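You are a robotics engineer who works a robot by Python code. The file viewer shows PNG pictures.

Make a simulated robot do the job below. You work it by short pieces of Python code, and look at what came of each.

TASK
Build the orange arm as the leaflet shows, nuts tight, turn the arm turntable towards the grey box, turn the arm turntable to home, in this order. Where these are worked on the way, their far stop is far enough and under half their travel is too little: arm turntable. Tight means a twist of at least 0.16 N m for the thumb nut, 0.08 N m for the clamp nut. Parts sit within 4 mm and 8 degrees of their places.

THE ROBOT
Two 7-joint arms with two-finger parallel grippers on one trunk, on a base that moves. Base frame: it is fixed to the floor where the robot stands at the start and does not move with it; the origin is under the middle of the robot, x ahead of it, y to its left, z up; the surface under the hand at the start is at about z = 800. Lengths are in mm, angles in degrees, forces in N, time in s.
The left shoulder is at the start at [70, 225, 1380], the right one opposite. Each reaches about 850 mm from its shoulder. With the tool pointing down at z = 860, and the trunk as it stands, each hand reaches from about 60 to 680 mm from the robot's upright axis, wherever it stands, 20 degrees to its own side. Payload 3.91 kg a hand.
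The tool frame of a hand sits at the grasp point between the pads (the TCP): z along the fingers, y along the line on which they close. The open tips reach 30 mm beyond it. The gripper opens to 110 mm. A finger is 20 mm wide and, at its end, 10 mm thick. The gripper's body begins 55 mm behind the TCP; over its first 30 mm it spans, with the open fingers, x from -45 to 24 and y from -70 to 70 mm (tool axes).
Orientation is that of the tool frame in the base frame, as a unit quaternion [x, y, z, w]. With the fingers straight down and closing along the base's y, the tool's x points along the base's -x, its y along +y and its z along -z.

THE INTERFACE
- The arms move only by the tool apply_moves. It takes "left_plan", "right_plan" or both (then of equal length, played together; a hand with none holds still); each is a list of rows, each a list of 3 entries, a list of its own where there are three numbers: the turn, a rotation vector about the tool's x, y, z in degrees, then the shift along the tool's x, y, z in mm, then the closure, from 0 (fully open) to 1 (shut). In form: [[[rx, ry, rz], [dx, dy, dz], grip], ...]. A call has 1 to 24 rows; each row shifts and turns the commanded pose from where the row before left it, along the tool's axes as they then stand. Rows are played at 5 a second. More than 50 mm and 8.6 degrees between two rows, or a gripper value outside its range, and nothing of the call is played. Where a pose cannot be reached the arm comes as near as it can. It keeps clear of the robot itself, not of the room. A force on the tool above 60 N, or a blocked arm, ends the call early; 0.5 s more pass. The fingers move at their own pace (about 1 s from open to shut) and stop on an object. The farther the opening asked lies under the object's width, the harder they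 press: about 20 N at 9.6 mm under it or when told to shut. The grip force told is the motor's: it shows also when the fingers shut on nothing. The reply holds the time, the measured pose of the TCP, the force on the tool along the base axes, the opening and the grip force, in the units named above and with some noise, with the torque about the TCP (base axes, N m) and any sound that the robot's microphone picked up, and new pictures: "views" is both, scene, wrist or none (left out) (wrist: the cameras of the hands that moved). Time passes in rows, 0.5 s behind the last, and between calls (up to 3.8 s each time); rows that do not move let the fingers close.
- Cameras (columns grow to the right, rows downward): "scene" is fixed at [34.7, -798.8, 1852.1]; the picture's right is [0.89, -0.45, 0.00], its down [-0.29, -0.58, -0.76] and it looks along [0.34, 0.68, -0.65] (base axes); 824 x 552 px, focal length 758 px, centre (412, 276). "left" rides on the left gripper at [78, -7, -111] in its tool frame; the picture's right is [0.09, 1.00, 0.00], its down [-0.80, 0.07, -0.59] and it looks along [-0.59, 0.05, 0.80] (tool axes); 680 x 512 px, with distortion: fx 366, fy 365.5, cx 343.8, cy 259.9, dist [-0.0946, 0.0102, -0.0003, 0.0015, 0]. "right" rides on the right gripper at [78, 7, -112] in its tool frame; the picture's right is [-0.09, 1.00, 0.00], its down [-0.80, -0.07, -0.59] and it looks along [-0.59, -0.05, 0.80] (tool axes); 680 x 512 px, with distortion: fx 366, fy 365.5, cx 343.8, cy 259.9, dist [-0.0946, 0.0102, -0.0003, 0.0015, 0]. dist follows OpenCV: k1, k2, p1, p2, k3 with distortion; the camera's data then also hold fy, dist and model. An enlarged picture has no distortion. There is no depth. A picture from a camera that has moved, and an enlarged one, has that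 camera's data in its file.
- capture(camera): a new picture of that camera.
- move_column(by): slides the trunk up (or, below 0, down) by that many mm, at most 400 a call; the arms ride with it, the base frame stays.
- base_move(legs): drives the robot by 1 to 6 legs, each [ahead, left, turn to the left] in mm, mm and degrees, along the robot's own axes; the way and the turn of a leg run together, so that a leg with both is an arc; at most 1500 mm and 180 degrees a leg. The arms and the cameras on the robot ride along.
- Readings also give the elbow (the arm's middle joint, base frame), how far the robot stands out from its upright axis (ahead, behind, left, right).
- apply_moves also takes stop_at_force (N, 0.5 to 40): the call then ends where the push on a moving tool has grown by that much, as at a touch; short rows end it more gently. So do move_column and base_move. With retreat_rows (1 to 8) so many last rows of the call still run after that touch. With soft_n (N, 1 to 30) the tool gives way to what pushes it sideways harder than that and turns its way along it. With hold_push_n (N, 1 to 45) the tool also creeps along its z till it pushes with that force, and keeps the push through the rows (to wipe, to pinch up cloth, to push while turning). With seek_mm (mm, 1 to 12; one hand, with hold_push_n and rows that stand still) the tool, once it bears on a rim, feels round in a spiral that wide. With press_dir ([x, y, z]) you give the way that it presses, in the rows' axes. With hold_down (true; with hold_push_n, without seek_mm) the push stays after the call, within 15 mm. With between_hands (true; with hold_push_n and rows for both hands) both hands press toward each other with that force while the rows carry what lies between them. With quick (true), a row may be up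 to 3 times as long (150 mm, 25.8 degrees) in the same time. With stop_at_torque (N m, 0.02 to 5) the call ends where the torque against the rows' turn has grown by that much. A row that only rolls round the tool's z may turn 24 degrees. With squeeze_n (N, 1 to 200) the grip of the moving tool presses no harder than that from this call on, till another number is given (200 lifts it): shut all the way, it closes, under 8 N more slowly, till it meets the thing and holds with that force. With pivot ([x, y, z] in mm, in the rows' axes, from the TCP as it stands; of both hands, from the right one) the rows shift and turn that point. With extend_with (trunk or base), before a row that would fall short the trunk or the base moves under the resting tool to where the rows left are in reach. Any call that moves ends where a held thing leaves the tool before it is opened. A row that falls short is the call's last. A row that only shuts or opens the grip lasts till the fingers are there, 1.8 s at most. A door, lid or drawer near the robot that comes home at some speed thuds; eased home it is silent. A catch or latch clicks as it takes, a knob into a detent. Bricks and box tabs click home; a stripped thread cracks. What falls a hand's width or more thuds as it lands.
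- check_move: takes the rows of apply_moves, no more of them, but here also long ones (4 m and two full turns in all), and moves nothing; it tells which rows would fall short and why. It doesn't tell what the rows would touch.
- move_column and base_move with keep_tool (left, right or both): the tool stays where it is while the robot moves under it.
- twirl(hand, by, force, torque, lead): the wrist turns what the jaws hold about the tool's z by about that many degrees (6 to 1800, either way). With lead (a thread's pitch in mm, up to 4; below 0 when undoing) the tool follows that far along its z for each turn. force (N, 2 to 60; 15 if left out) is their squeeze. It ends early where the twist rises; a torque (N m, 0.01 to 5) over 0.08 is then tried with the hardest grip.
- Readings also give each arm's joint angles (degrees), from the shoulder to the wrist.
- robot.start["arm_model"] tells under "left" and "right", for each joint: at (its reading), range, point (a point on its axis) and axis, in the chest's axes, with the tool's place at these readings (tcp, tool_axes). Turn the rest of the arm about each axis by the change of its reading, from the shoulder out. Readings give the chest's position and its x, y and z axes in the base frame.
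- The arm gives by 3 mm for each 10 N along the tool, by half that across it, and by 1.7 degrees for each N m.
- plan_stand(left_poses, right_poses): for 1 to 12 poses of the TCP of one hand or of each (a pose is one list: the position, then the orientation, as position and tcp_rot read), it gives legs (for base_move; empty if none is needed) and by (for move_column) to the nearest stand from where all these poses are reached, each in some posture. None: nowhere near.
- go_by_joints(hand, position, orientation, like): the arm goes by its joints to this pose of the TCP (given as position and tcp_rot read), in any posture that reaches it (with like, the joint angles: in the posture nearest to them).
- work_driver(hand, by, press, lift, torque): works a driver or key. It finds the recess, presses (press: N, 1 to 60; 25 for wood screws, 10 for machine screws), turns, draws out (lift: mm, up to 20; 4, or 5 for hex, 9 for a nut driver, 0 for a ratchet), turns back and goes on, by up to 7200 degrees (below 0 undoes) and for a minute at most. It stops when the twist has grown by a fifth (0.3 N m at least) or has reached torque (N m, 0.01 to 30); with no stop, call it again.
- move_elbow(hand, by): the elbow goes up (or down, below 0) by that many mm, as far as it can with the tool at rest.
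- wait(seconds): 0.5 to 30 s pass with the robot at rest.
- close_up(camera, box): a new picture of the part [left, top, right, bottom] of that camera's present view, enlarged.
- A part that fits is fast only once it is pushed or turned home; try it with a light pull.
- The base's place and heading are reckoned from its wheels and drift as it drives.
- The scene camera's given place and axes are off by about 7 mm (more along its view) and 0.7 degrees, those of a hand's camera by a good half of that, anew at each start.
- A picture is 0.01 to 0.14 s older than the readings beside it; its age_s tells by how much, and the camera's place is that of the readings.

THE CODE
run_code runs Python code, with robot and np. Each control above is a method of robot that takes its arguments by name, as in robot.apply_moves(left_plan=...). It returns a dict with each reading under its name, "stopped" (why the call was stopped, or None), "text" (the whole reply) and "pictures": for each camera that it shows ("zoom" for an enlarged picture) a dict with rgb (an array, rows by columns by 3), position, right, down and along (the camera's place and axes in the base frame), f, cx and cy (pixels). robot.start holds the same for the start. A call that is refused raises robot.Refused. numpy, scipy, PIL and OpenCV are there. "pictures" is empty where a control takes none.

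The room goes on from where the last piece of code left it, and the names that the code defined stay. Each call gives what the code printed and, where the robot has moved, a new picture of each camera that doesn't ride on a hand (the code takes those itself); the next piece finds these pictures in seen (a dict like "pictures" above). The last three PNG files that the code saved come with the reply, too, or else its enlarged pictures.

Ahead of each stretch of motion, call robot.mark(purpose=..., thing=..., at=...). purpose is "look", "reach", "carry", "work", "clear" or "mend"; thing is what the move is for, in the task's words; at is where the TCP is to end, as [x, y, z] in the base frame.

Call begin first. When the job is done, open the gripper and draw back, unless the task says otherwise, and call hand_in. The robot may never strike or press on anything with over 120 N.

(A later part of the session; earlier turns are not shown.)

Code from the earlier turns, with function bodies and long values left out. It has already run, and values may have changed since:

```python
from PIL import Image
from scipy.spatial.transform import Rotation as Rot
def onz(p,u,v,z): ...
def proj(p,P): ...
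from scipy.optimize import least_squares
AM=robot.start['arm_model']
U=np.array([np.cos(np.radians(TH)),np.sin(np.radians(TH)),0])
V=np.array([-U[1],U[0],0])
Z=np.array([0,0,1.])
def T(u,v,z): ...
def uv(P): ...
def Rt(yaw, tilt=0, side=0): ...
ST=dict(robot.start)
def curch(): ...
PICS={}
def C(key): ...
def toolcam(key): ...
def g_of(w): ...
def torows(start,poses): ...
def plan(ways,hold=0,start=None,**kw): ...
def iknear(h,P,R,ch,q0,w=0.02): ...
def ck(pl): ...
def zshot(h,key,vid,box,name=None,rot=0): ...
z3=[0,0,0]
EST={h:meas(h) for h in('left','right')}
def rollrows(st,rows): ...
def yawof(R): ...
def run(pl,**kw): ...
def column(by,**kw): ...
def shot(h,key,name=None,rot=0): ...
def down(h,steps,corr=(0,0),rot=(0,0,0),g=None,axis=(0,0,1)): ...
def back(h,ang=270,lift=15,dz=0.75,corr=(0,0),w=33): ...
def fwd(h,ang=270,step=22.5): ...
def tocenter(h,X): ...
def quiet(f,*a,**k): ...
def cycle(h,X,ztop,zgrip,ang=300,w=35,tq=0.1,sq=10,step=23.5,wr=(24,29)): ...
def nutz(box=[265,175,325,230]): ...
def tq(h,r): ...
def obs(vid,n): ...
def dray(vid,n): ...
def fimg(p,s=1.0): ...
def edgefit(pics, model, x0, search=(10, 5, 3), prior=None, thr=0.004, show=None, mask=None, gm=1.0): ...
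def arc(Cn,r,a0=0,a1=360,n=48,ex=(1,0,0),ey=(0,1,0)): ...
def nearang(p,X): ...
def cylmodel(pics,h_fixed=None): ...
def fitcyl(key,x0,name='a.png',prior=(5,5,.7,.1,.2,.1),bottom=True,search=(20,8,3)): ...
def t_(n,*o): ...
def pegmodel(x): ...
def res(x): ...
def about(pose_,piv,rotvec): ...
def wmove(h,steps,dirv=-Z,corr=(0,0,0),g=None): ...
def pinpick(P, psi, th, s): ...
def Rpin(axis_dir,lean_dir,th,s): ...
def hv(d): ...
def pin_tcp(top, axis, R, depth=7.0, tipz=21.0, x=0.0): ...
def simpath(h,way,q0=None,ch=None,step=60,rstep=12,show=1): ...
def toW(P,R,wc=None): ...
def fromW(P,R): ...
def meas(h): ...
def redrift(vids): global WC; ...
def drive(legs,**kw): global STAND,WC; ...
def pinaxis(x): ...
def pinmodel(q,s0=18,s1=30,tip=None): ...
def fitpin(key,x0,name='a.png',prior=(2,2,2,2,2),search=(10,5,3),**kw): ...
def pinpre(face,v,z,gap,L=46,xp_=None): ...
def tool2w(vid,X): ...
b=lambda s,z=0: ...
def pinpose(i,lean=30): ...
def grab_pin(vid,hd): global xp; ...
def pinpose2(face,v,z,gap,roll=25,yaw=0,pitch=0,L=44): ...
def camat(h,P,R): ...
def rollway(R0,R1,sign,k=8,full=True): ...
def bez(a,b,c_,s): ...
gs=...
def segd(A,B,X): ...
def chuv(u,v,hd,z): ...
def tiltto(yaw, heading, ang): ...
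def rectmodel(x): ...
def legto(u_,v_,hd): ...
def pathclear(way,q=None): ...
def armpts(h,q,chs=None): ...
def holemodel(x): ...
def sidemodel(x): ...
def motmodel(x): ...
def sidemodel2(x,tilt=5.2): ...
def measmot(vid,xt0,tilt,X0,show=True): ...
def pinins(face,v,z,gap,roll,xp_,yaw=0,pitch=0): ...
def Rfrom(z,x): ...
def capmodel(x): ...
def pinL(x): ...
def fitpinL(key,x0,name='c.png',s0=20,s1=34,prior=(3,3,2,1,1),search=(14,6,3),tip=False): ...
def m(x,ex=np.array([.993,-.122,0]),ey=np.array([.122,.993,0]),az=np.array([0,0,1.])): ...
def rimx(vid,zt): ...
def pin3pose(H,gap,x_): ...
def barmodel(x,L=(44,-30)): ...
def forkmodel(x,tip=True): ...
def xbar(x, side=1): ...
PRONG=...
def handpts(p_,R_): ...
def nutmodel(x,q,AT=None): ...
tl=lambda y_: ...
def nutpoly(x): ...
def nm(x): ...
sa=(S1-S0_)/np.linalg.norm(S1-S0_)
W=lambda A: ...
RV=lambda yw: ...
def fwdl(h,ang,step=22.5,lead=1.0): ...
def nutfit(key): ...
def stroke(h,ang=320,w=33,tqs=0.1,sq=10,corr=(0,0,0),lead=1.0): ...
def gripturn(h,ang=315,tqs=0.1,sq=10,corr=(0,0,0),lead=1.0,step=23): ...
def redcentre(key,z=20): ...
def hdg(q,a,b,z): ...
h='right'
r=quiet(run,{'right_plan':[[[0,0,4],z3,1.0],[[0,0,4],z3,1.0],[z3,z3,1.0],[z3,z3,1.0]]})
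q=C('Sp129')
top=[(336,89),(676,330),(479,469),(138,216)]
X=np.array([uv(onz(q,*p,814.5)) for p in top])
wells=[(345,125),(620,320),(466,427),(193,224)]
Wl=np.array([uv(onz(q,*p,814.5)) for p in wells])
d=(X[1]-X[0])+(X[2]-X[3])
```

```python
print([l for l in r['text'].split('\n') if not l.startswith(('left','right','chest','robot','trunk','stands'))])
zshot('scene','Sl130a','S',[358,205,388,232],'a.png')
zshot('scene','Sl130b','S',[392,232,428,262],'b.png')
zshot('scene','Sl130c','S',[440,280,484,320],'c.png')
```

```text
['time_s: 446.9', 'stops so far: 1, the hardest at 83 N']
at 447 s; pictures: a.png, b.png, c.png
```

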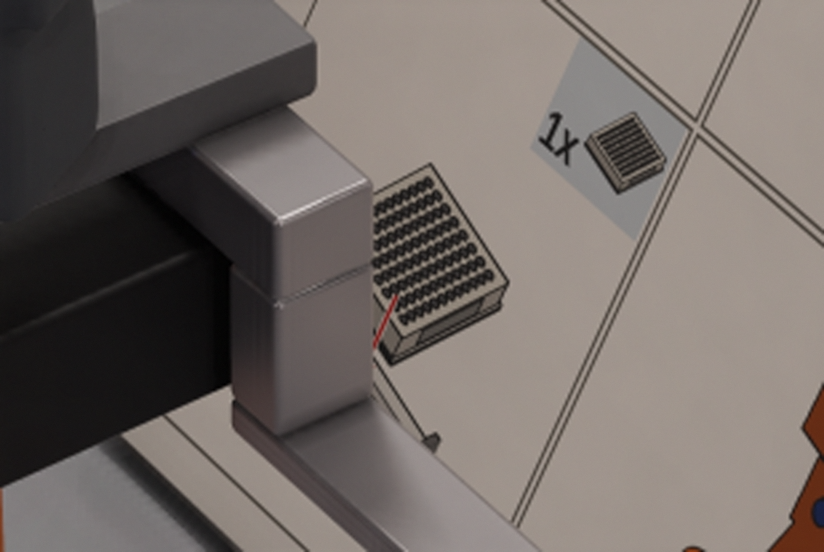

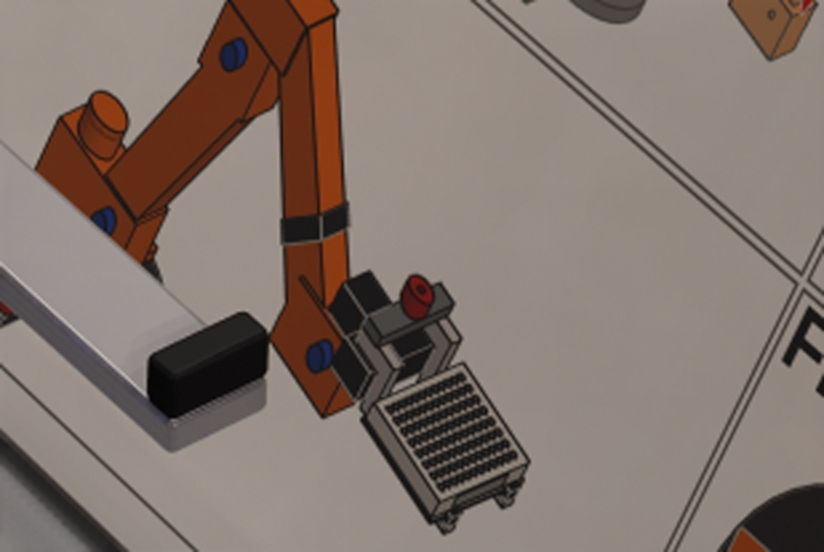

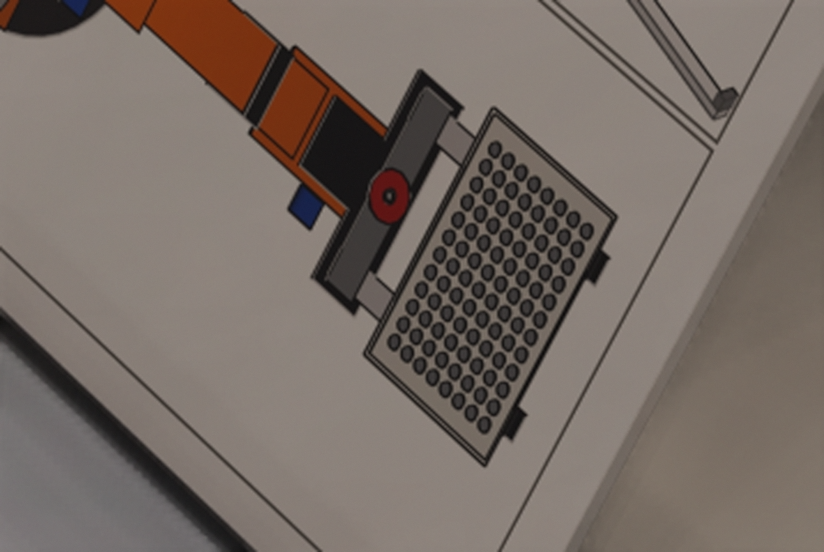

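```python
h='right'
P,R=EST[h]
way=[(P+sa*4,R,g_of(36)),(P+sa*42,R,g_of(55)),(T(560,55,1100),Rt(-100),g_of(90)),(T(620,-22,1035),Rt(-80),g_of(104)),(T(633,-25,1000),Rt(-78),g_of(104))]
pl=plan({h:way},rad=30,step=32,rstep=8)
pl['right_plan']=[[z3,z3,g_of(34)]]+pl['right_plan']
for row in pl['right_plan'][1:]: row[2]=min(row[2],g_of(34))
ok=ck(pl)
ps=[]; cur_=EST[h]
for i in range(len(pl['right_plan'])):
    p_,R_=rollrows(EST[h],pl['right_plan'][:i+1]); hp=np.array(handpts(p_,R_)); w=110*(1-pl['right_plan'][i][2])
    tips=np.array([p_+R_.apply([0,s*(w/2+5),30]) for s in(-1,1)])
    print(i,uv(p_).round(0),round(yawof(R_)),round(w),'leaf',np.min(np.linalg.norm(hp[:,None]-np.array(gs)[None],axis=2)).round(0),'tips',[uv(t).round(0).tolist() for t in tips])
```

```text
14 every row is in reach
0 [ 473.  163. 1076.] -143 34 leaf 221.0 tips [[463.0, 184.0, 1047.0], [482.0, 144.0, 1045.0]]
1 [ 473.  162. 1093.] -143 42 leaf 229.0 tips [[461.0, 187.0, 1064.0], [484.0, 140.0, 1062.0]]
2 [ 475.  157. 1118.] -141 56 leaf 241.0 tips [[460.0, 188.0, 1089.0], [490.0, 129.0, 1086.0]]
3 [ 491.  139. 1114.] -134 62 leaf 229.0 tips [[470.0, 169.0, 1085.0], [511.0, 110.0, 1083.0]]
4 [ 507.  120. 1111.] -126 69 leaf 214.0 tips [[480.0, 150.0, 1082.0], [533.0, 91.0, 1080.0]]
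5 [ 522.  101. 1108.] -118 75 leaf 196.0 tips [[490.0, 129.0, 1078.0], [554.0, 74.0, 1077.0]]
6 [ 538.   82. 1105.] -111 81 leaf 180.0 tips [[500.0, 107.0, 1075.0], [576.0, 57.0, 1074.0]]
7 [ 554.   63. 1101.] -103 87 leaf 163.0 tips [[509.0, 84.0, 1071.0], [598.0, 42.0, 1071.0]]
8 [ 569.   43. 1090.] -97 92 leaf 143.0 tips [[521.0, 60.0, 1060.0], [618.0, 27.0, 1060.0]]
9 [ 585.   23. 1073.] -92 96 leaf 120.0 tips [[534.0, 35.0, 1043.0], [636.0, 10.0, 1043.0]]
10 [ 601.    3. 1056.] -86 99 leaf 97.0 tips [[547.0, 11.0, 1026.0], [655.0, -5.0, 1026.0]]
11 [ 616.  -17. 1039.] -81 103 leaf 75.0 tips [[560.0, -14.0, 1009.0], [673.0, -21.0, 1009.0]]
12 [ 628.  -24. 1013.] -79 104 leaf 52.0 tips [[571.0, -23.0, 983.0], [685.0, -25.0, 983.0]]
13 [ 633.  -25. 1000.] -78 104 leaf 41.0 tips [[576.0, -25.0, 970.0], [690.0, -25.0, 970.0]]
at 447 s; pictures: scene
```

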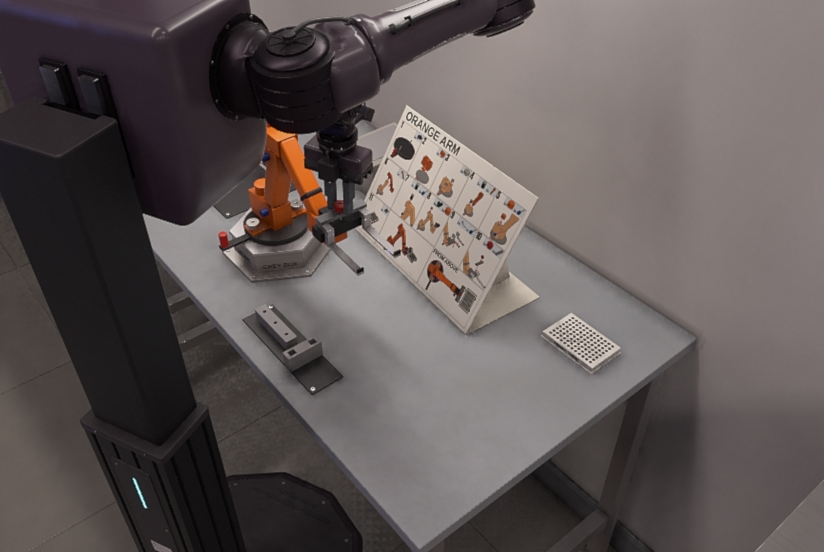

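```python
h='right'
rows=pl['right_plan']
robot.mark(purpose='clear',thing='clamp nut',at=T(633,-25,1000).tolist())
r=run(pl)
shot(h,'R131','r131.png'); zshot('scene','Sn131','S',[400,150,540,290],'s.png')
```

```text
t=451.2 stopped=None
 right: uv=[ 631.   -30.1 1002.5] F=[0.2, 0.3, 0.6] M=[-0.02, -0.01, -0.02] w=103.5 gf=0.1 q=[86.5, 64.3, -120.7, 102.2, -56.6, -8.2, -119.3] elbow=[ 519. -247. 1425.] 
 chest [ 126.  112. 1444.] ["right joints allow a turn about the tool's z of: [300.0, -60.0]", 'stops so far: 1, the hardest at 83 N']
  est right [ 633.8  -25.7 1002.9] yaw -78.3 z [-0.002, 0.006, -1.0]
at 451 s; pictures: scene, r131.png, s.png
```

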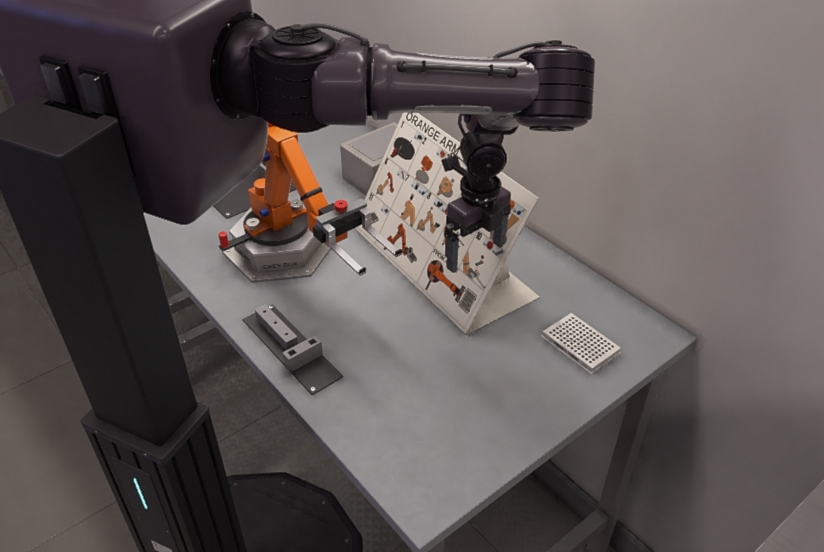

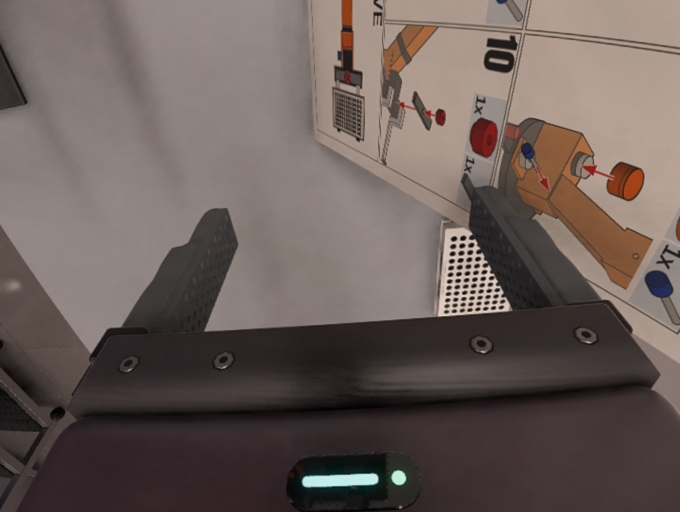

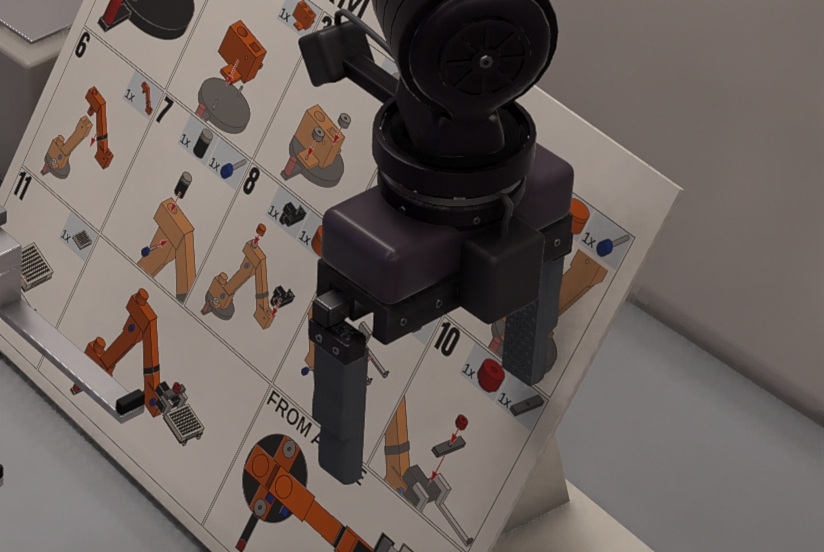

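```python
zshot('right','R131a','R131',[380,10,560,230],'a.png')
zshot('scene','Sn131a','S',[460,215,520,275],'b.png')
```

```text
at 451 s; pictures: a.png, b.png
```

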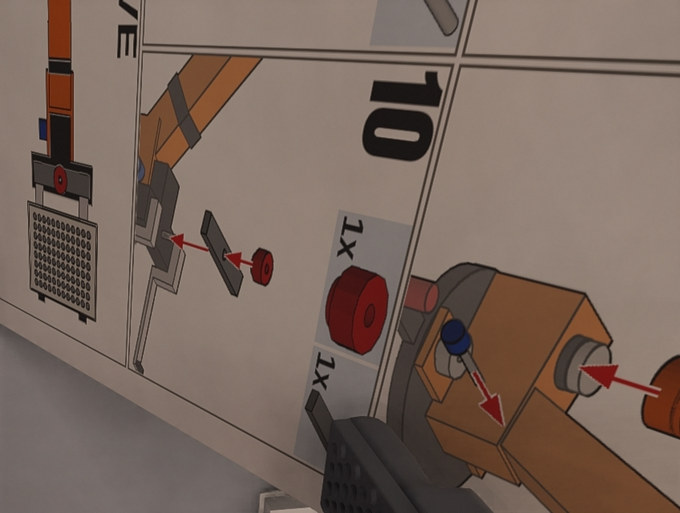

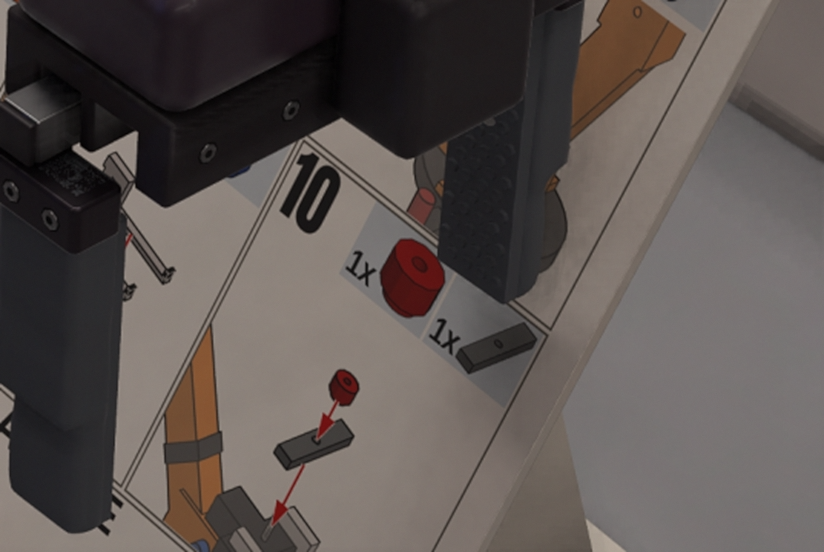

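```python
a,b=C('R131a'),C('Sn131a')
Ls=[t_('nut hole',(a,370,314),(b,420,264)),t_('small nut',(a,266,266),(b,346,382)),t_('cross',(a,459,59),(b,301,139)),t_('arrow',(a,168,238),(b,273,528)),t_('zero',(a,396,135),(b,318,199))]
A=np.array([uv(x) for x in Ls]); co=np.linalg.lstsq(np.c_[np.ones(len(A)),A[:,1],A[:,2]-950],A[:,0],rcond=None)[0]; print(co)
P,R=EST['right']; tip=P+R.apply([0,103.5/2+8,28]); t=uv(tip); print(t, 'gap',co@[1,t[1],t[2]-950]-t[0])
```

```text
nut hole [695.6  -1.3 958. ] [0.5, 0.5]
small nut [680.8   2.7 931.8] [0.5, 0.5]
cross [701.8  40.9 962.7] [0.9, 0.9]
arrow [662.9   3.5 901. ] [0.3, 0.3]
zero [696.3  29.8 956. ] [0.6, 0.6]
[691.04   0.08   0.58]
[693.57 -25.84 974.89] gap 9.954351268307164
at 451 s; pictures: none, as the robot has not moved
```

```python
h='right'
robot.mark(purpose='look',thing='leaflet',at=(EST[h][0]+U*12).tolist())
P0=EST[h][0].copy()
r=run(wmove(h,[6]+[1.5]*9,dirv=U),stop_at_force=2.5)
if r['stopped']: EST[h]=meas(h)
print(uv(EST[h][0])-uv(P0))
shot(h,'R132'); zshot('right','R132a','R132',[380,10,560,230],'a.png'); zshot('scene','Sn132a','S',[460,215,520,275],'b.png')
```

```text
t=452.7 stopped=stopped in row 5 (right hand): the force on the tool changed by as much as was asked; the commanded pose now lies on the row's line, as far along as the tool got
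 right: uv=[ 640.   -28.4 1000.9] F=[-0.8, -0.1, -0.3] M=[-0.04, 0.04, -0.05] w=103.5 gf=0.1 q=[86.3, 63.3, -120.4, 100.0, -56.5, -7.3, -120.0] elbow=[ 522. -240. 1426.] 
 chest [ 126.  112. 1444.] ["right joints allow a turn about the tool's z of: [300.0, -60.0]", 'stops so far: 1, the hardest at 83 N', "stopped in row 5 (right hand): the force on the tool changed by as much as was asked; the commanded pose now lies on the row's line, as far along as the tool got"]
  est right [ 642.6  -25.  1001. ] yaw -78.3 z [-0.001, 0.006, -1.0]
[ 8.73  0.68 -1.96]
at 453 s; pictures: scene, a.png, b.png
```

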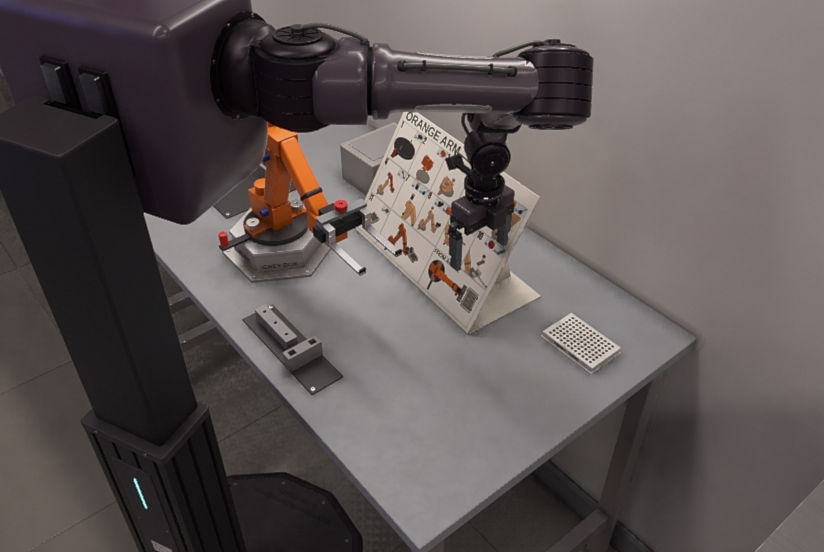

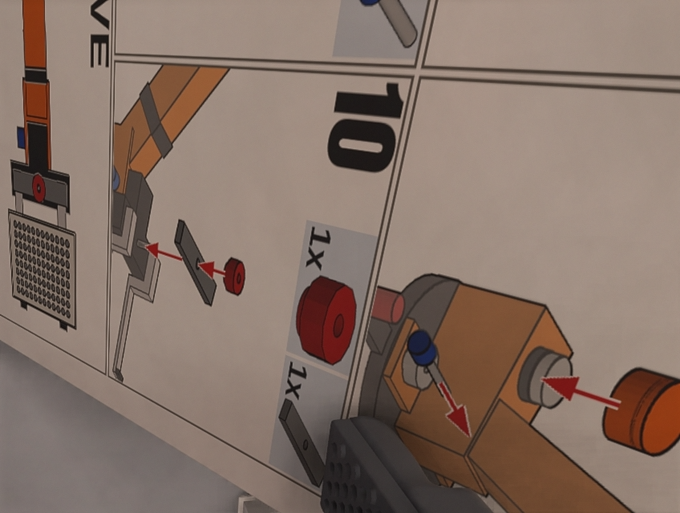

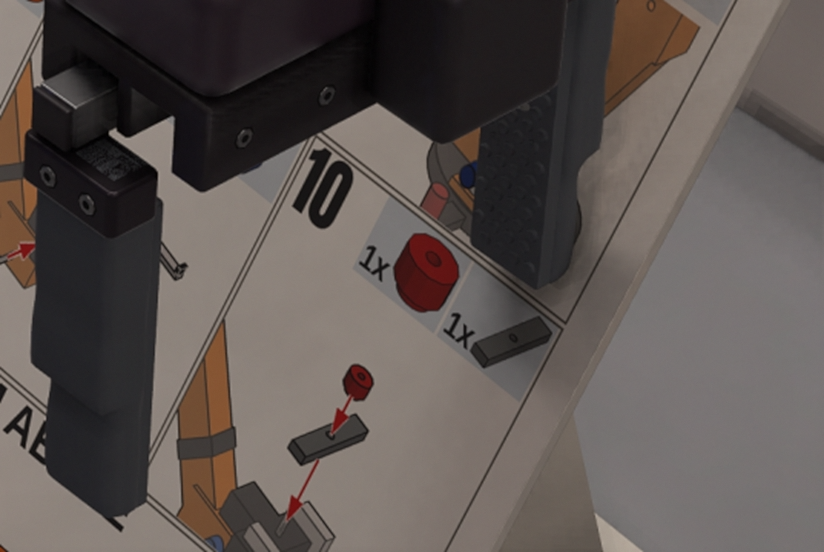

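```python
h='right'
print(AM[h]['range'])
PLT=T(758.2,-197.7,814.5)
RV=lambda yw:Rot.align_vectors([sa],[Z])[0]*Rt(yw)
for yw0,yw1 in[(-78,12),(-258,-168)]:
    poses=[(T(660,-120,1010),Rt(-78 if yw0==-78 else -140),0.05),(T(758,-198,980),Rt(yw0 if yw0==-78 else -220),0.05),(T(758,-198,965),Rt(yw0),0.05),(T(600,-100,1060),Rt((yw0+yw1)/2-20),0.05),(T(473,60,1090),RV(yw1-15),0.05),(T(473,94,1070),RV(yw1),0.05),(T(473,94,1030),RV(yw1+4),0.05)]
    rows=torows(EST[h],poses); t=robot.check_move(right_plan=rows)['text']; print(yw0,t[:600])
    q=np.array(ST['right_joint angles'],float)
    for P,R,g in poses:
        e,q,pts=iknear(h,*fromW(P,R),curch(),q); print('  ',round(e,1),q.round(0))
```

```text
[[-66.0, 170.0], [-23.0, 147.0], [-147.0, 147.0], [2.0, 144.0], [-84.0, 84.0], [-115.0, 115.0], [-172.0, 172.0]]
-78 every row is in reach
   0.0 [  88.   75. -121.   96.  -57.   -4. -135.]
   0.0 [  82.   63. -124.   63.  -51.   14. -150.]
   0.0 [  79.   61. -123.   60.  -49.   15. -149.]
   0.0 [  91.   84. -116.  114.  -67.  -10. -152.]
   0.0 [  91.   58. -114.  136.  -70.  -17. -156.]
   0.0 [  90.   48. -116.  130.  -67.  -17. -168.]
   0.0 [  99.   38. -136.  126.  -49.  -17. -171.]
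-258 every row is in reach
   0.0 [  84.   75. -116.   96.  -59.   -5.  -74.]
   0.0 [  71.   65. -104.   60.  -58.    8.  -15.]
   0.0 [ 65.  63. -97.  57. -59.   6.  21.]
   0.0 [ 70.  85. -93. 114. -70. -11.  27.]
   0.0 [ 77.  60. -98. 135. -78. -19.  22.]
   0.0 [  78.   51. -103.  129.  -74.  -21.   10.]
   0.0 [  74.   50. -107.  124.  -68.  -25.    1.]
at 453 s; pictures: scene
```

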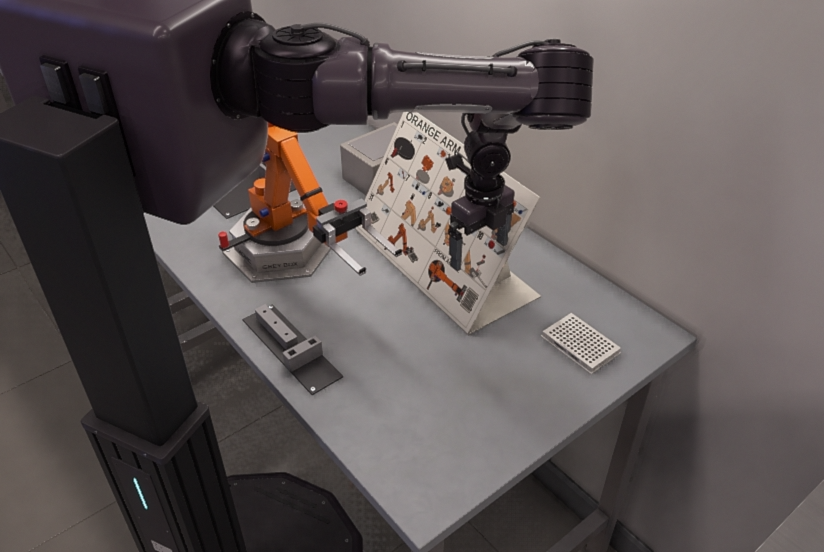

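```python
h='right'
P,R=EST[h]
way=[(P-U*10-V*8,Rt(-78),g_of(104)),(T(640,-125,1000),Rt(-78),g_of(104)),(T(758.2,-197.7,978),Rt(-78),g_of(104))]
pl=plan({h:way},rad=45,step=32,rstep=8)
if ck(pl):
    for i in range(len(pl['right_plan'])):
        p_,R_=rollrows(EST[h],pl['right_plan'][:i+1]); hp=np.array(handpts(p_,R_)+[p_+R_.apply([x,65,z]) for x in(-10,10) for z in(25,0,-30)])
        print(i,uv(p_).round(0),'leaf',np.min(np.linalg.norm(hp[:,None]-np.array(gs)[None],axis=2)).round(0))
print(uv(EST['left'][0]))
```

```text
9 every row is in reach
0 [ 634.  -38. 1001.] leaf 13.0
1 [ 635.  -68. 1001.] leaf 17.0
2 [ 638.  -98. 1000.] leaf 44.0
3 [ 644. -126.  999.] leaf 66.0
4 [ 669. -143.  995.] leaf 66.0
5 [ 695. -159.  990.] leaf 42.0
6 [ 721. -175.  985.] leaf 28.0
7 [ 747. -191.  980.] leaf 41.0
8 [ 758. -198.  978.] leaf 52.0
[ 317.67  405.05 1062.24]
at 453 s; pictures: scene
```

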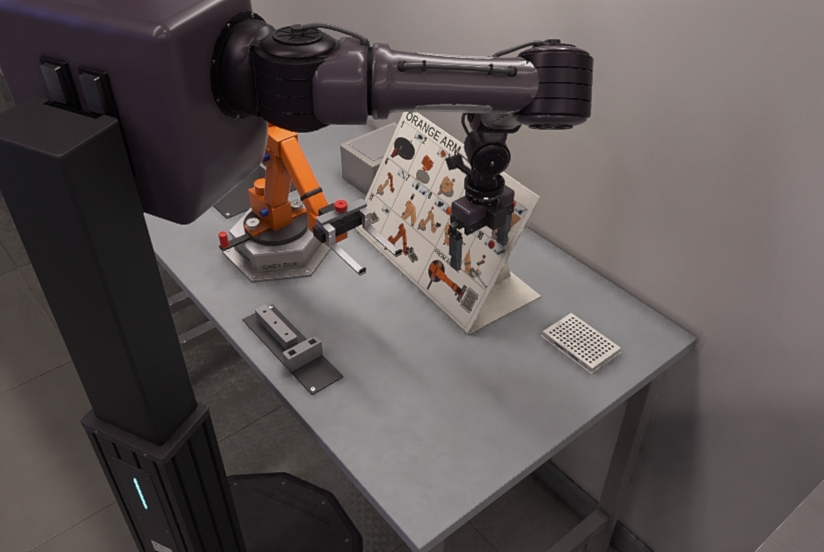

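```python
h='right'
P,R=EST[h]
way=[(P-U*12-V*8,Rt(-78),g_of(104)),(T(645,-165,1000),Rt(-78),g_of(104)),(T(758.2,-197.7,978),Rt(-78),g_of(104))]
pl=plan({h:way},rad=60,step=32,rstep=8)
d=[]
for i in range(len(pl['right_plan'])):
    p_,R_=rollrows(EST[h],pl['right_plan'][:i+1]); hp=np.array(handpts(p_,R_)+[p_+R_.apply([x,65,z]) for x in(-10,10) for z in(25,0,-30)])
    d.append(np.min(np.linalg.norm(hp[:,None]-np.array(gs)[None],axis=2)).round(0))
print(d)
robot.mark(purpose='reach',thing='well plate',at=T(758.2,-197.7,834).tolist())
if ck(pl):
    r=run(pl)
    if not r['stopped']: r=column(-100)
shot(h,'R133','r133.png')
```

```text
[np.float64(14.0), np.float64(16.0), np.float64(40.0), np.float64(66.0), np.float64(89.0), np.float64(75.0), np.float64(53.0), np.float64(39.0), np.float64(44.0), np.float64(52.0)]
10 every row is in reach
t=455.2 stopped=None
 right: uv=[ 754.  -200.6  978.6] F=[-0.7, 0.3, 0.2] M=[0.0, 0.03, -0.02] w=103.5 gf=0.1 q=[83.4, 63.8, -125.5, 64.2, -50.2, 13.8, -149.0] elbow=[ 516. -248. 1416.] 
 chest [ 127.  110. 1442.] ["right joints allow a turn about the tool's z of: [340.0, -30.0]", 'stops so far: 1, the hardest at 83 N']
  est right [ 758.  -196.9  978.1] yaw -77.9 z [0.002, 0.0, -1.0]
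t=457.0 stopped=None
 left: uv=[318.3 401.7 962.7] F=[0.2, 0.1, 0.1] M=[-0.02, -0.01, 0.0] w=35.2 gf=0.1 q=[96.3, 49.3, -126.5, 131.8, -62.5, -17.6, 52.4] elbow=[ 193.  629. 1355.]
 right: uv=[ 754.8 -201.8  879. ] F=[0.4, -0.1, 0.4] M=[-0.01, 0.02, -0.01] w=103.5 gf=0.0 q=[82.6, 63.6, -124.6, 63.7, -50.2, 13.6, -149.3] elbow=[ 516. -244. 1315.] 
 chest [ 125.  110. 1344.] ['stops so far: 1, the hardest at 83 N']
  est left [317.8 404.2 962.4] yaw -78.0 z [0.003, 0.002, -1.0]
  est right [ 758.6 -196.9  878.5] yaw -77.8 z [0.005, 0.0, -1.0]
at 457 s; pictures: scene, r133.png
```

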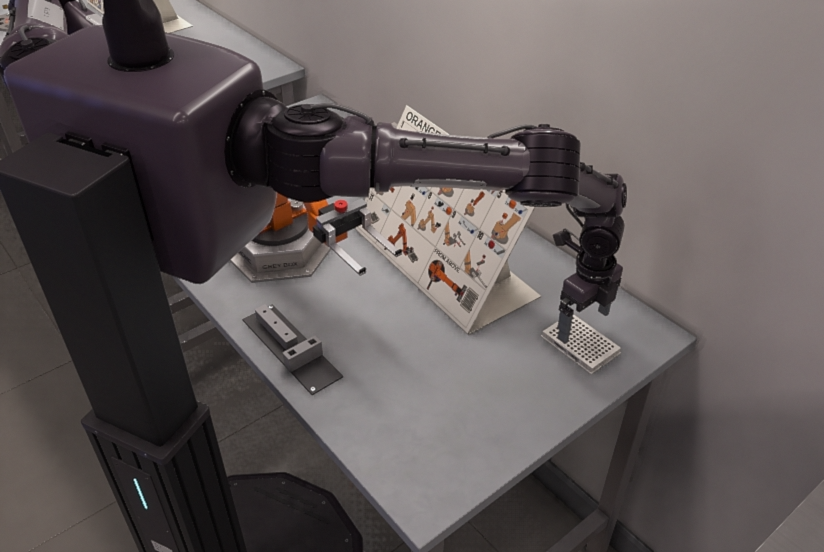

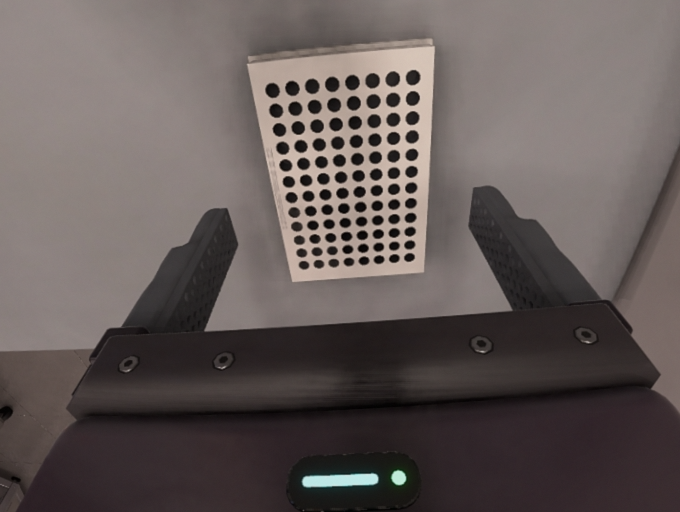

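```python
import cv2
def wells(key,corners,thr=None):
    im=np.asarray(PICS[key]['rgb']).astype(np.float32).mean(2)
    H=cv2.getPerspectiveTransform(np.float32([[0,0],[11,0],[11,7],[0,7]]),np.float32(corners))
    return im,H
def platefit(key,corners,q=None,x0=(0,0,64,0,0,0),rng=None):
    im=np.asarray(PICS[key]['rgb']).astype(np.float32).mean(2); q=q or toolcam(key)
    G=np.array([[49.5-9*i,-31.5+9*j,0] for i in range(12) for j in range(8)])
    def W(x,G): return Rot.from_rotvec(np.radians(x[3:6])).apply(G)+x[:3]
    idx=[k for k,_ in corners]; px=np.array([p for _,p in corners],float)
    x=least_squares(lambda x:(proj(q,W(x,G[[i*8+j for i,j in idx]]))-px).ravel(),x0).x
    for it in range(2):
        pr=proj(q,W(x,G)); obs=[];use=[]
        for k,p in enumerate(pr):
            if rng and not rng(k//8,k%8): continue
            rr=np.linalg.norm(proj(q,W(x,G[k]+[0,4.2,0]))-p); ry=np.linalg.norm(proj(q,W(x,G[k]+[4.2,0,0]))-p)
            x0_,y0_=int(p[0]-rr-1),int(p[1]-ry-1); x1,y1=int(p[0]+rr+2),int(p[1]+ry+2)
            if x0_<0 or y0_<0 or x1>=im.shape[1] or y1>=im.shape[0]: continue
            yy,xx=np.mgrid[y0_:y1,x0_:x1]; m=((xx+.5-p[0])/rr)**2+((yy+.5-p[1])/ry)**2<1; s=im[y0_:y1,x0_:x1]
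            hi,lo=np.percentile(s[m],92),np.percentile(s[m],10)
            if hi<1.6*lo+5: continue
            w=np.clip((0.5*hi+0.5*lo+0.2*(hi-lo)-s)/(0.4*(hi-lo)),0,1)*m; obs.append([((xx+.5)*w).sum()/w.sum(),((yy+.5)*w).sum()/w.sum()]); use.append(k)
        s=least_squares(lambda x:(proj(q,W(x,G[use]))-obs).ravel(),x,loss='soft_l1',f_scale=0.5); x=s.x
    print('plate',x.round(2),len(use),np.abs(s.fun).mean().round(2)); return x
x=platefit('R133',[((0,0),(273,90)),((0,7),(413,77)),((11,7),(410,257)),((11,0),(304,265))])
P,R=EST['right']; print(uv(P+R.apply(x[:3])))
```

```text
plate [-1.2   0.04 64.71  0.29 -0.03  0.29] 96 0.03
[ 758.97 -198.09  813.81]
at 457 s; pictures: none, as the robot has not moved
```

```python
h='right'
pl=down(h,[22,14,6,3],corr=(-1.2,0.5),rot=(0.2,0,0.3),g=g_of(96))
r=run(pl)
shot(h,'R134','r134.png')
x=platefit('R134',[((0,0),(0,0))]*0+[(k,proj(toolcam('R134'),np.array([49.5-9*k[0],-31.5+9*k[1],19.7]))) for k in[(0,0),(0,7),(5,7),(5,0)]],x0=(0,0,19.7,0,0,0),rng=lambda i,j:i<10)
```

```text
t=458.3 stopped=None
 right: uv=[ 755.6 -202.   834.1] F=[0.5, 0.7, 0.1] M=[0.0, 0.0, -0.03] w=95.6 gf=0.0 q=[74.3, 57.5, -124.3, 55.1, -44.5, 17.2, -147.4] elbow=[ 528. -221. 1285.] 
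 chest [ 125.  111. 1344.] ["right joints allow a turn about the tool's z of: [360.0, -30.0]", 'stops so far: 1, the hardest at 83 N']
  est right [ 759.2 -198.   833.7] yaw -78.2 z [-0.0, -0.003, -1.0]
plate [-0.21 -0.44 19.64 -0.31  0.25 -0.18] 80 0.03
at 458 s; pictures: scene, r134.png
```

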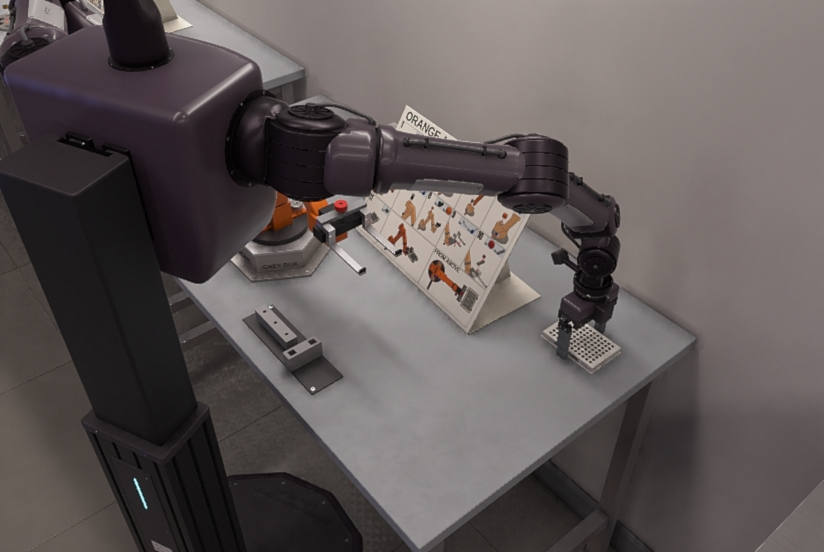

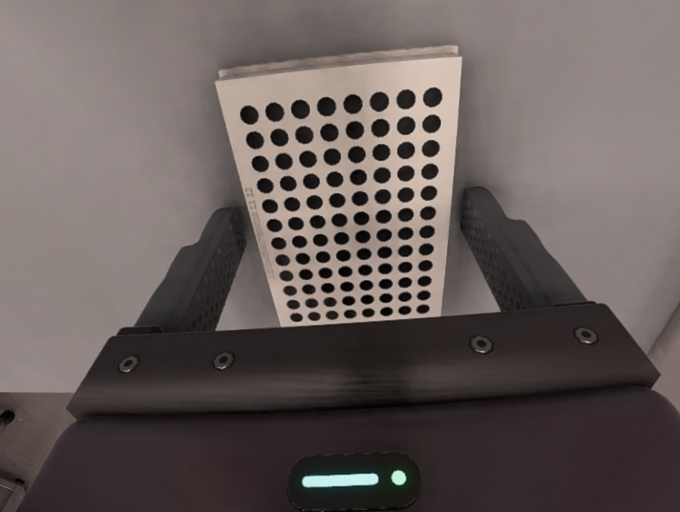

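```python
h='right'
r=quiet(run,{'right_plan':[[z3,z3,1.0]]},squeeze_n=15); tq(h,r)
if 76<r['right_width']<87:
    robot.mark(purpose='carry',thing='well plate',at=T(473,94,1032).tolist())
    r=column(100)
shot(h,'R135','r135.png')
def plate_in(key,x0=(0,0,19.7,0,0,0)):
    return platefit(key,[(k,proj(toolcam(key),Rot.from_rotvec(np.radians(x0[3:])).apply([49.5-9*k[0],-31.5+9*k[1],0])+x0[:3])) for k in[(0,0),(0,7),(5,7),(5,0)]],x0=x0,rng=lambda i,j:i<10)
xp=plate_in('R135')
zshot('scene','Sf135','S',[305,195,405,285],'sf.png')
```

```text
459.6 yaw -78.2 F [-0.5, 1.4, -0.5] M [0.02, -0.02, -0.06] w 80.5 14.2 None
t=461.3 stopped=None
 left: uv=[ 319.1  401.1 1062.1] F=[0.6, -0.1, 0.5] M=[0.01, 0.03, 0.04] w=35.2 gf=0.0 q=[96.2, 49.2, -126.5, 131.7, -62.5, -17.6, 52.3] elbow=[ 192.  628. 1455.]
 right: uv=[ 755.5 -202.3  932.4] F=[0.3, 0.1, -0.5] M=[0.02, 0.01, 0.03] w=80.4 gf=13.4 q=[74.3, 57.9, -124.5, 55.7, -43.9, 17.0, -147.3] elbow=[ 531. -223. 1386.] 
 chest [ 126.  111. 1444.] ['stops so far: 1, the hardest at 83 N']
  est left [ 318.7  403.8 1061.8] yaw -78.0 z [0.002, 0.002, -1.0]
  est right [ 758.6 -197.5  932.5] yaw -78.2 z [0.002, -0.001, -1.0]
plate [-0.54 -0.75 18.8  -0.11 -0.2  -0.04] 80 0.03
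at 461 s; pictures: scene, r135.png, sf.png
```

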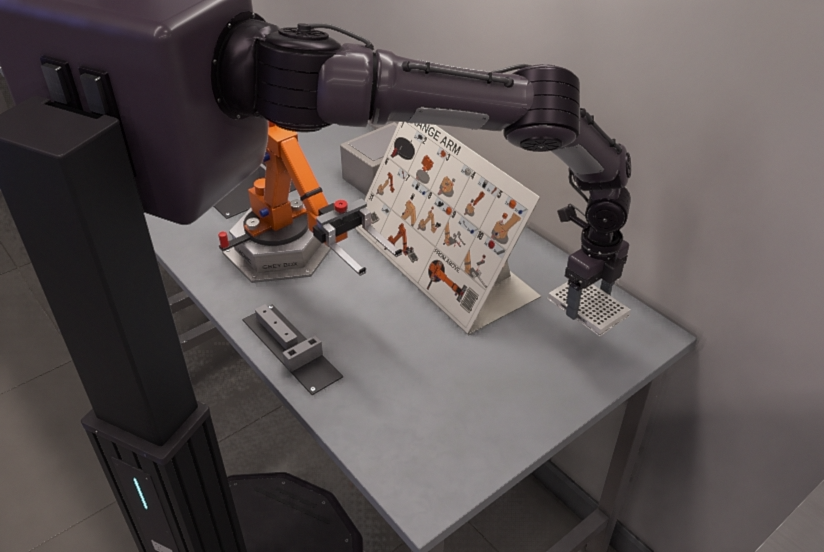

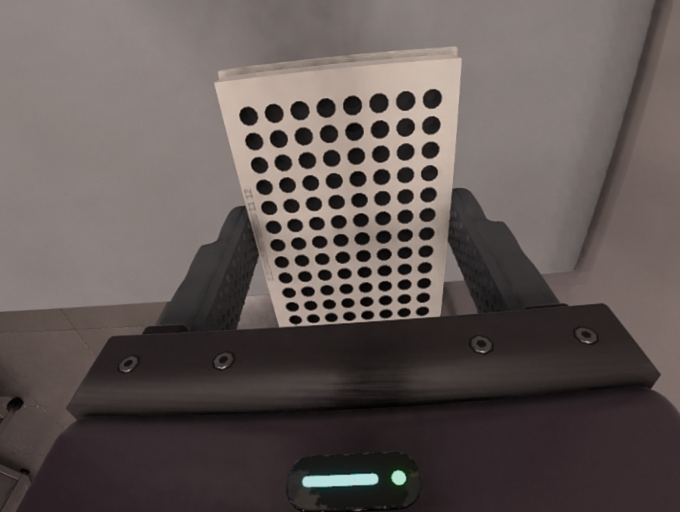

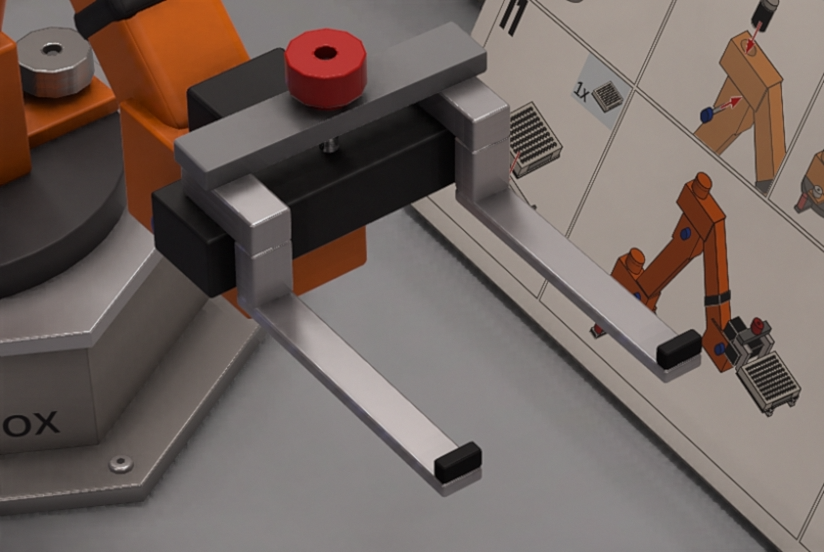

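```python
print(PRONG if not isinstance(PRONG,np.ndarray) else [uv(p).round(1) for p in PRONG])
ims=[Image.fromarray(np.asarray(PICS[k]['rgb']).astype(np.uint8)) for k in ['R126','R130']]
for k,im in zip('ab',ims): im.resize((1360,1024),Image.LANCZOS).save(k+'.png')
Image.fromarray(np.asarray(PICS['R124']['rgb']).astype(np.uint8)).resize((1360,1024),Image.LANCZOS).save('c.png')
```

```text
[array([425.,  43., 978.]), array([425.,  43., 993.]), array([425. ,  52.7, 978.8]), array([425. ,  52.7, 994. ]), array([425. ,  62.5, 979.6]), array([425. ,  62.5, 994.9]), array([425. ,  72.2, 980.3]), array([425. ,  72.2, 995.9]), array([425. ,  81.9, 981.1]), array([425. ,  81.9, 996.9]), array([425. ,  91.6, 981.9]), array([425. ,  91.6, 997.9]), array([425. , 101.4, 982.7]), array([425. , 101.4, 998.8]), array([425. , 111.1, 983.4]), array([425. , 111.1, 999.8]), array([425. , 120.8, 984.2]), array([ 425. ,  120.8, 1000.8]), array([425. , 130.5, 985. ]), array([ 425. ,  130.5, 1001.8]), array([425. , 140.3, 985.8]), array([ 425. ,  140.3, 1002.7]), array([425. , 150. , 986.6]), array([ 425. ,  150. , 1003.7]), array([440.,  43., 978.]), array([440.,  43., 993.]), array([440. ,  52.7, 978.8]), array([440. ,  52.7, 994. ]), array([440. ,  62.5, 979.6]), array([440. ,  62.5, 994.9]), array([440. ,  72.2, 980.3]), array([440. ,  72.2, 995.9]), array([440. ,  81.9, 981.1]), array([440. ,  81.9, 996.9]), array([440. ,  91.6, 981.9]), array([440. ,  91.6, 997.9]), array([440. , 101.4, 982.7]), array([440. , 101.4, 998.8]), array([440. , 111.1, 983.4]), array([440. , 111.1, 999.8]), array([440. , 120.8, 984.2]), array([ 440. ,  120.8, 1000.8]), array([440. , 130.5, 985. ]), array([ 440. ,  130.5, 1001.8]), array([440. , 140.3, 985.8]), array([ 440. ,  140.3, 1002.7]), array([440. , 150.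 , 986.6]), array([ 440. ,  150. , 1003.7]), array([505.,  43., 978.]), array([505.,  43., 993.]), array([505. ,  52.7, 978.8]), array([505. ,  52.7, 994. ]), array([505. ,  62.5, 979.6]), array([505. ,  62.5, 994.9]), array([505. ,  72.2, 980.3]), array([505. ,  72.2, 995.9]), array([505. ,  81.9, 981.1]), array([505. ,  81.9, 996.9]), array([505. ,  91.6, 981.9]), array([505. ,  91.6, 997.9]), array([505. , 101.4, 982.7]), array([505. , 101.4, 998.8]), array([505. , 111.1, 983.4]), array([505. , 111.1, 999.8]), array([505. , 120.8, 984.2]), array([ 505. ,  120.8, 1000.8]), array([505. , 130.5, 985. ]), array([ 505. ,  130.5, 1001.8]), array([505. , 140.3, 985.8]), array([ 505. ,  140.3, 1002.7]), array([505. , 150. , 986.6]), array([ 505. ,  150. , 1003.7]), array([520.,  43., 978.]), array([520.,  43., 993.]), array([520. ,  52.7, 978.8]), array([520. ,  52.7, 994. ]), array([520. ,  62.5, 979.6]), array([520. ,  62.5, 994.9]), array([520. ,  72.2, 980.3]), array([520. ,  72.2, 995.9]), array([520. ,  81.9, 981.1]), array([520. ,  81.9, 996.9]), array([520. ,  91.6, 981.9]), array([520. ,  91.6, 997.9]), array([520. , 101.4, 982.7]), array([520. , 101.4, 998.8]), array([520. , 111.1, 983.4]), array([520. , 111.1, 999.8]), array([520. , 120.8, 984.2]), array([ 520. ,  120.8, 1000.8]), array([520. , 130.5, 985. ]), array([ 520. ,  130.5, 1001.8]), array([520. , 140.3, 985.8]), array([ 520. ,  140.3, 1002.7]), array([520. , 150. , 986.6]), array([ 520. ,  150. , 1003.7])]
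at 461 s; pictures: a.png, b.png, c.png
```

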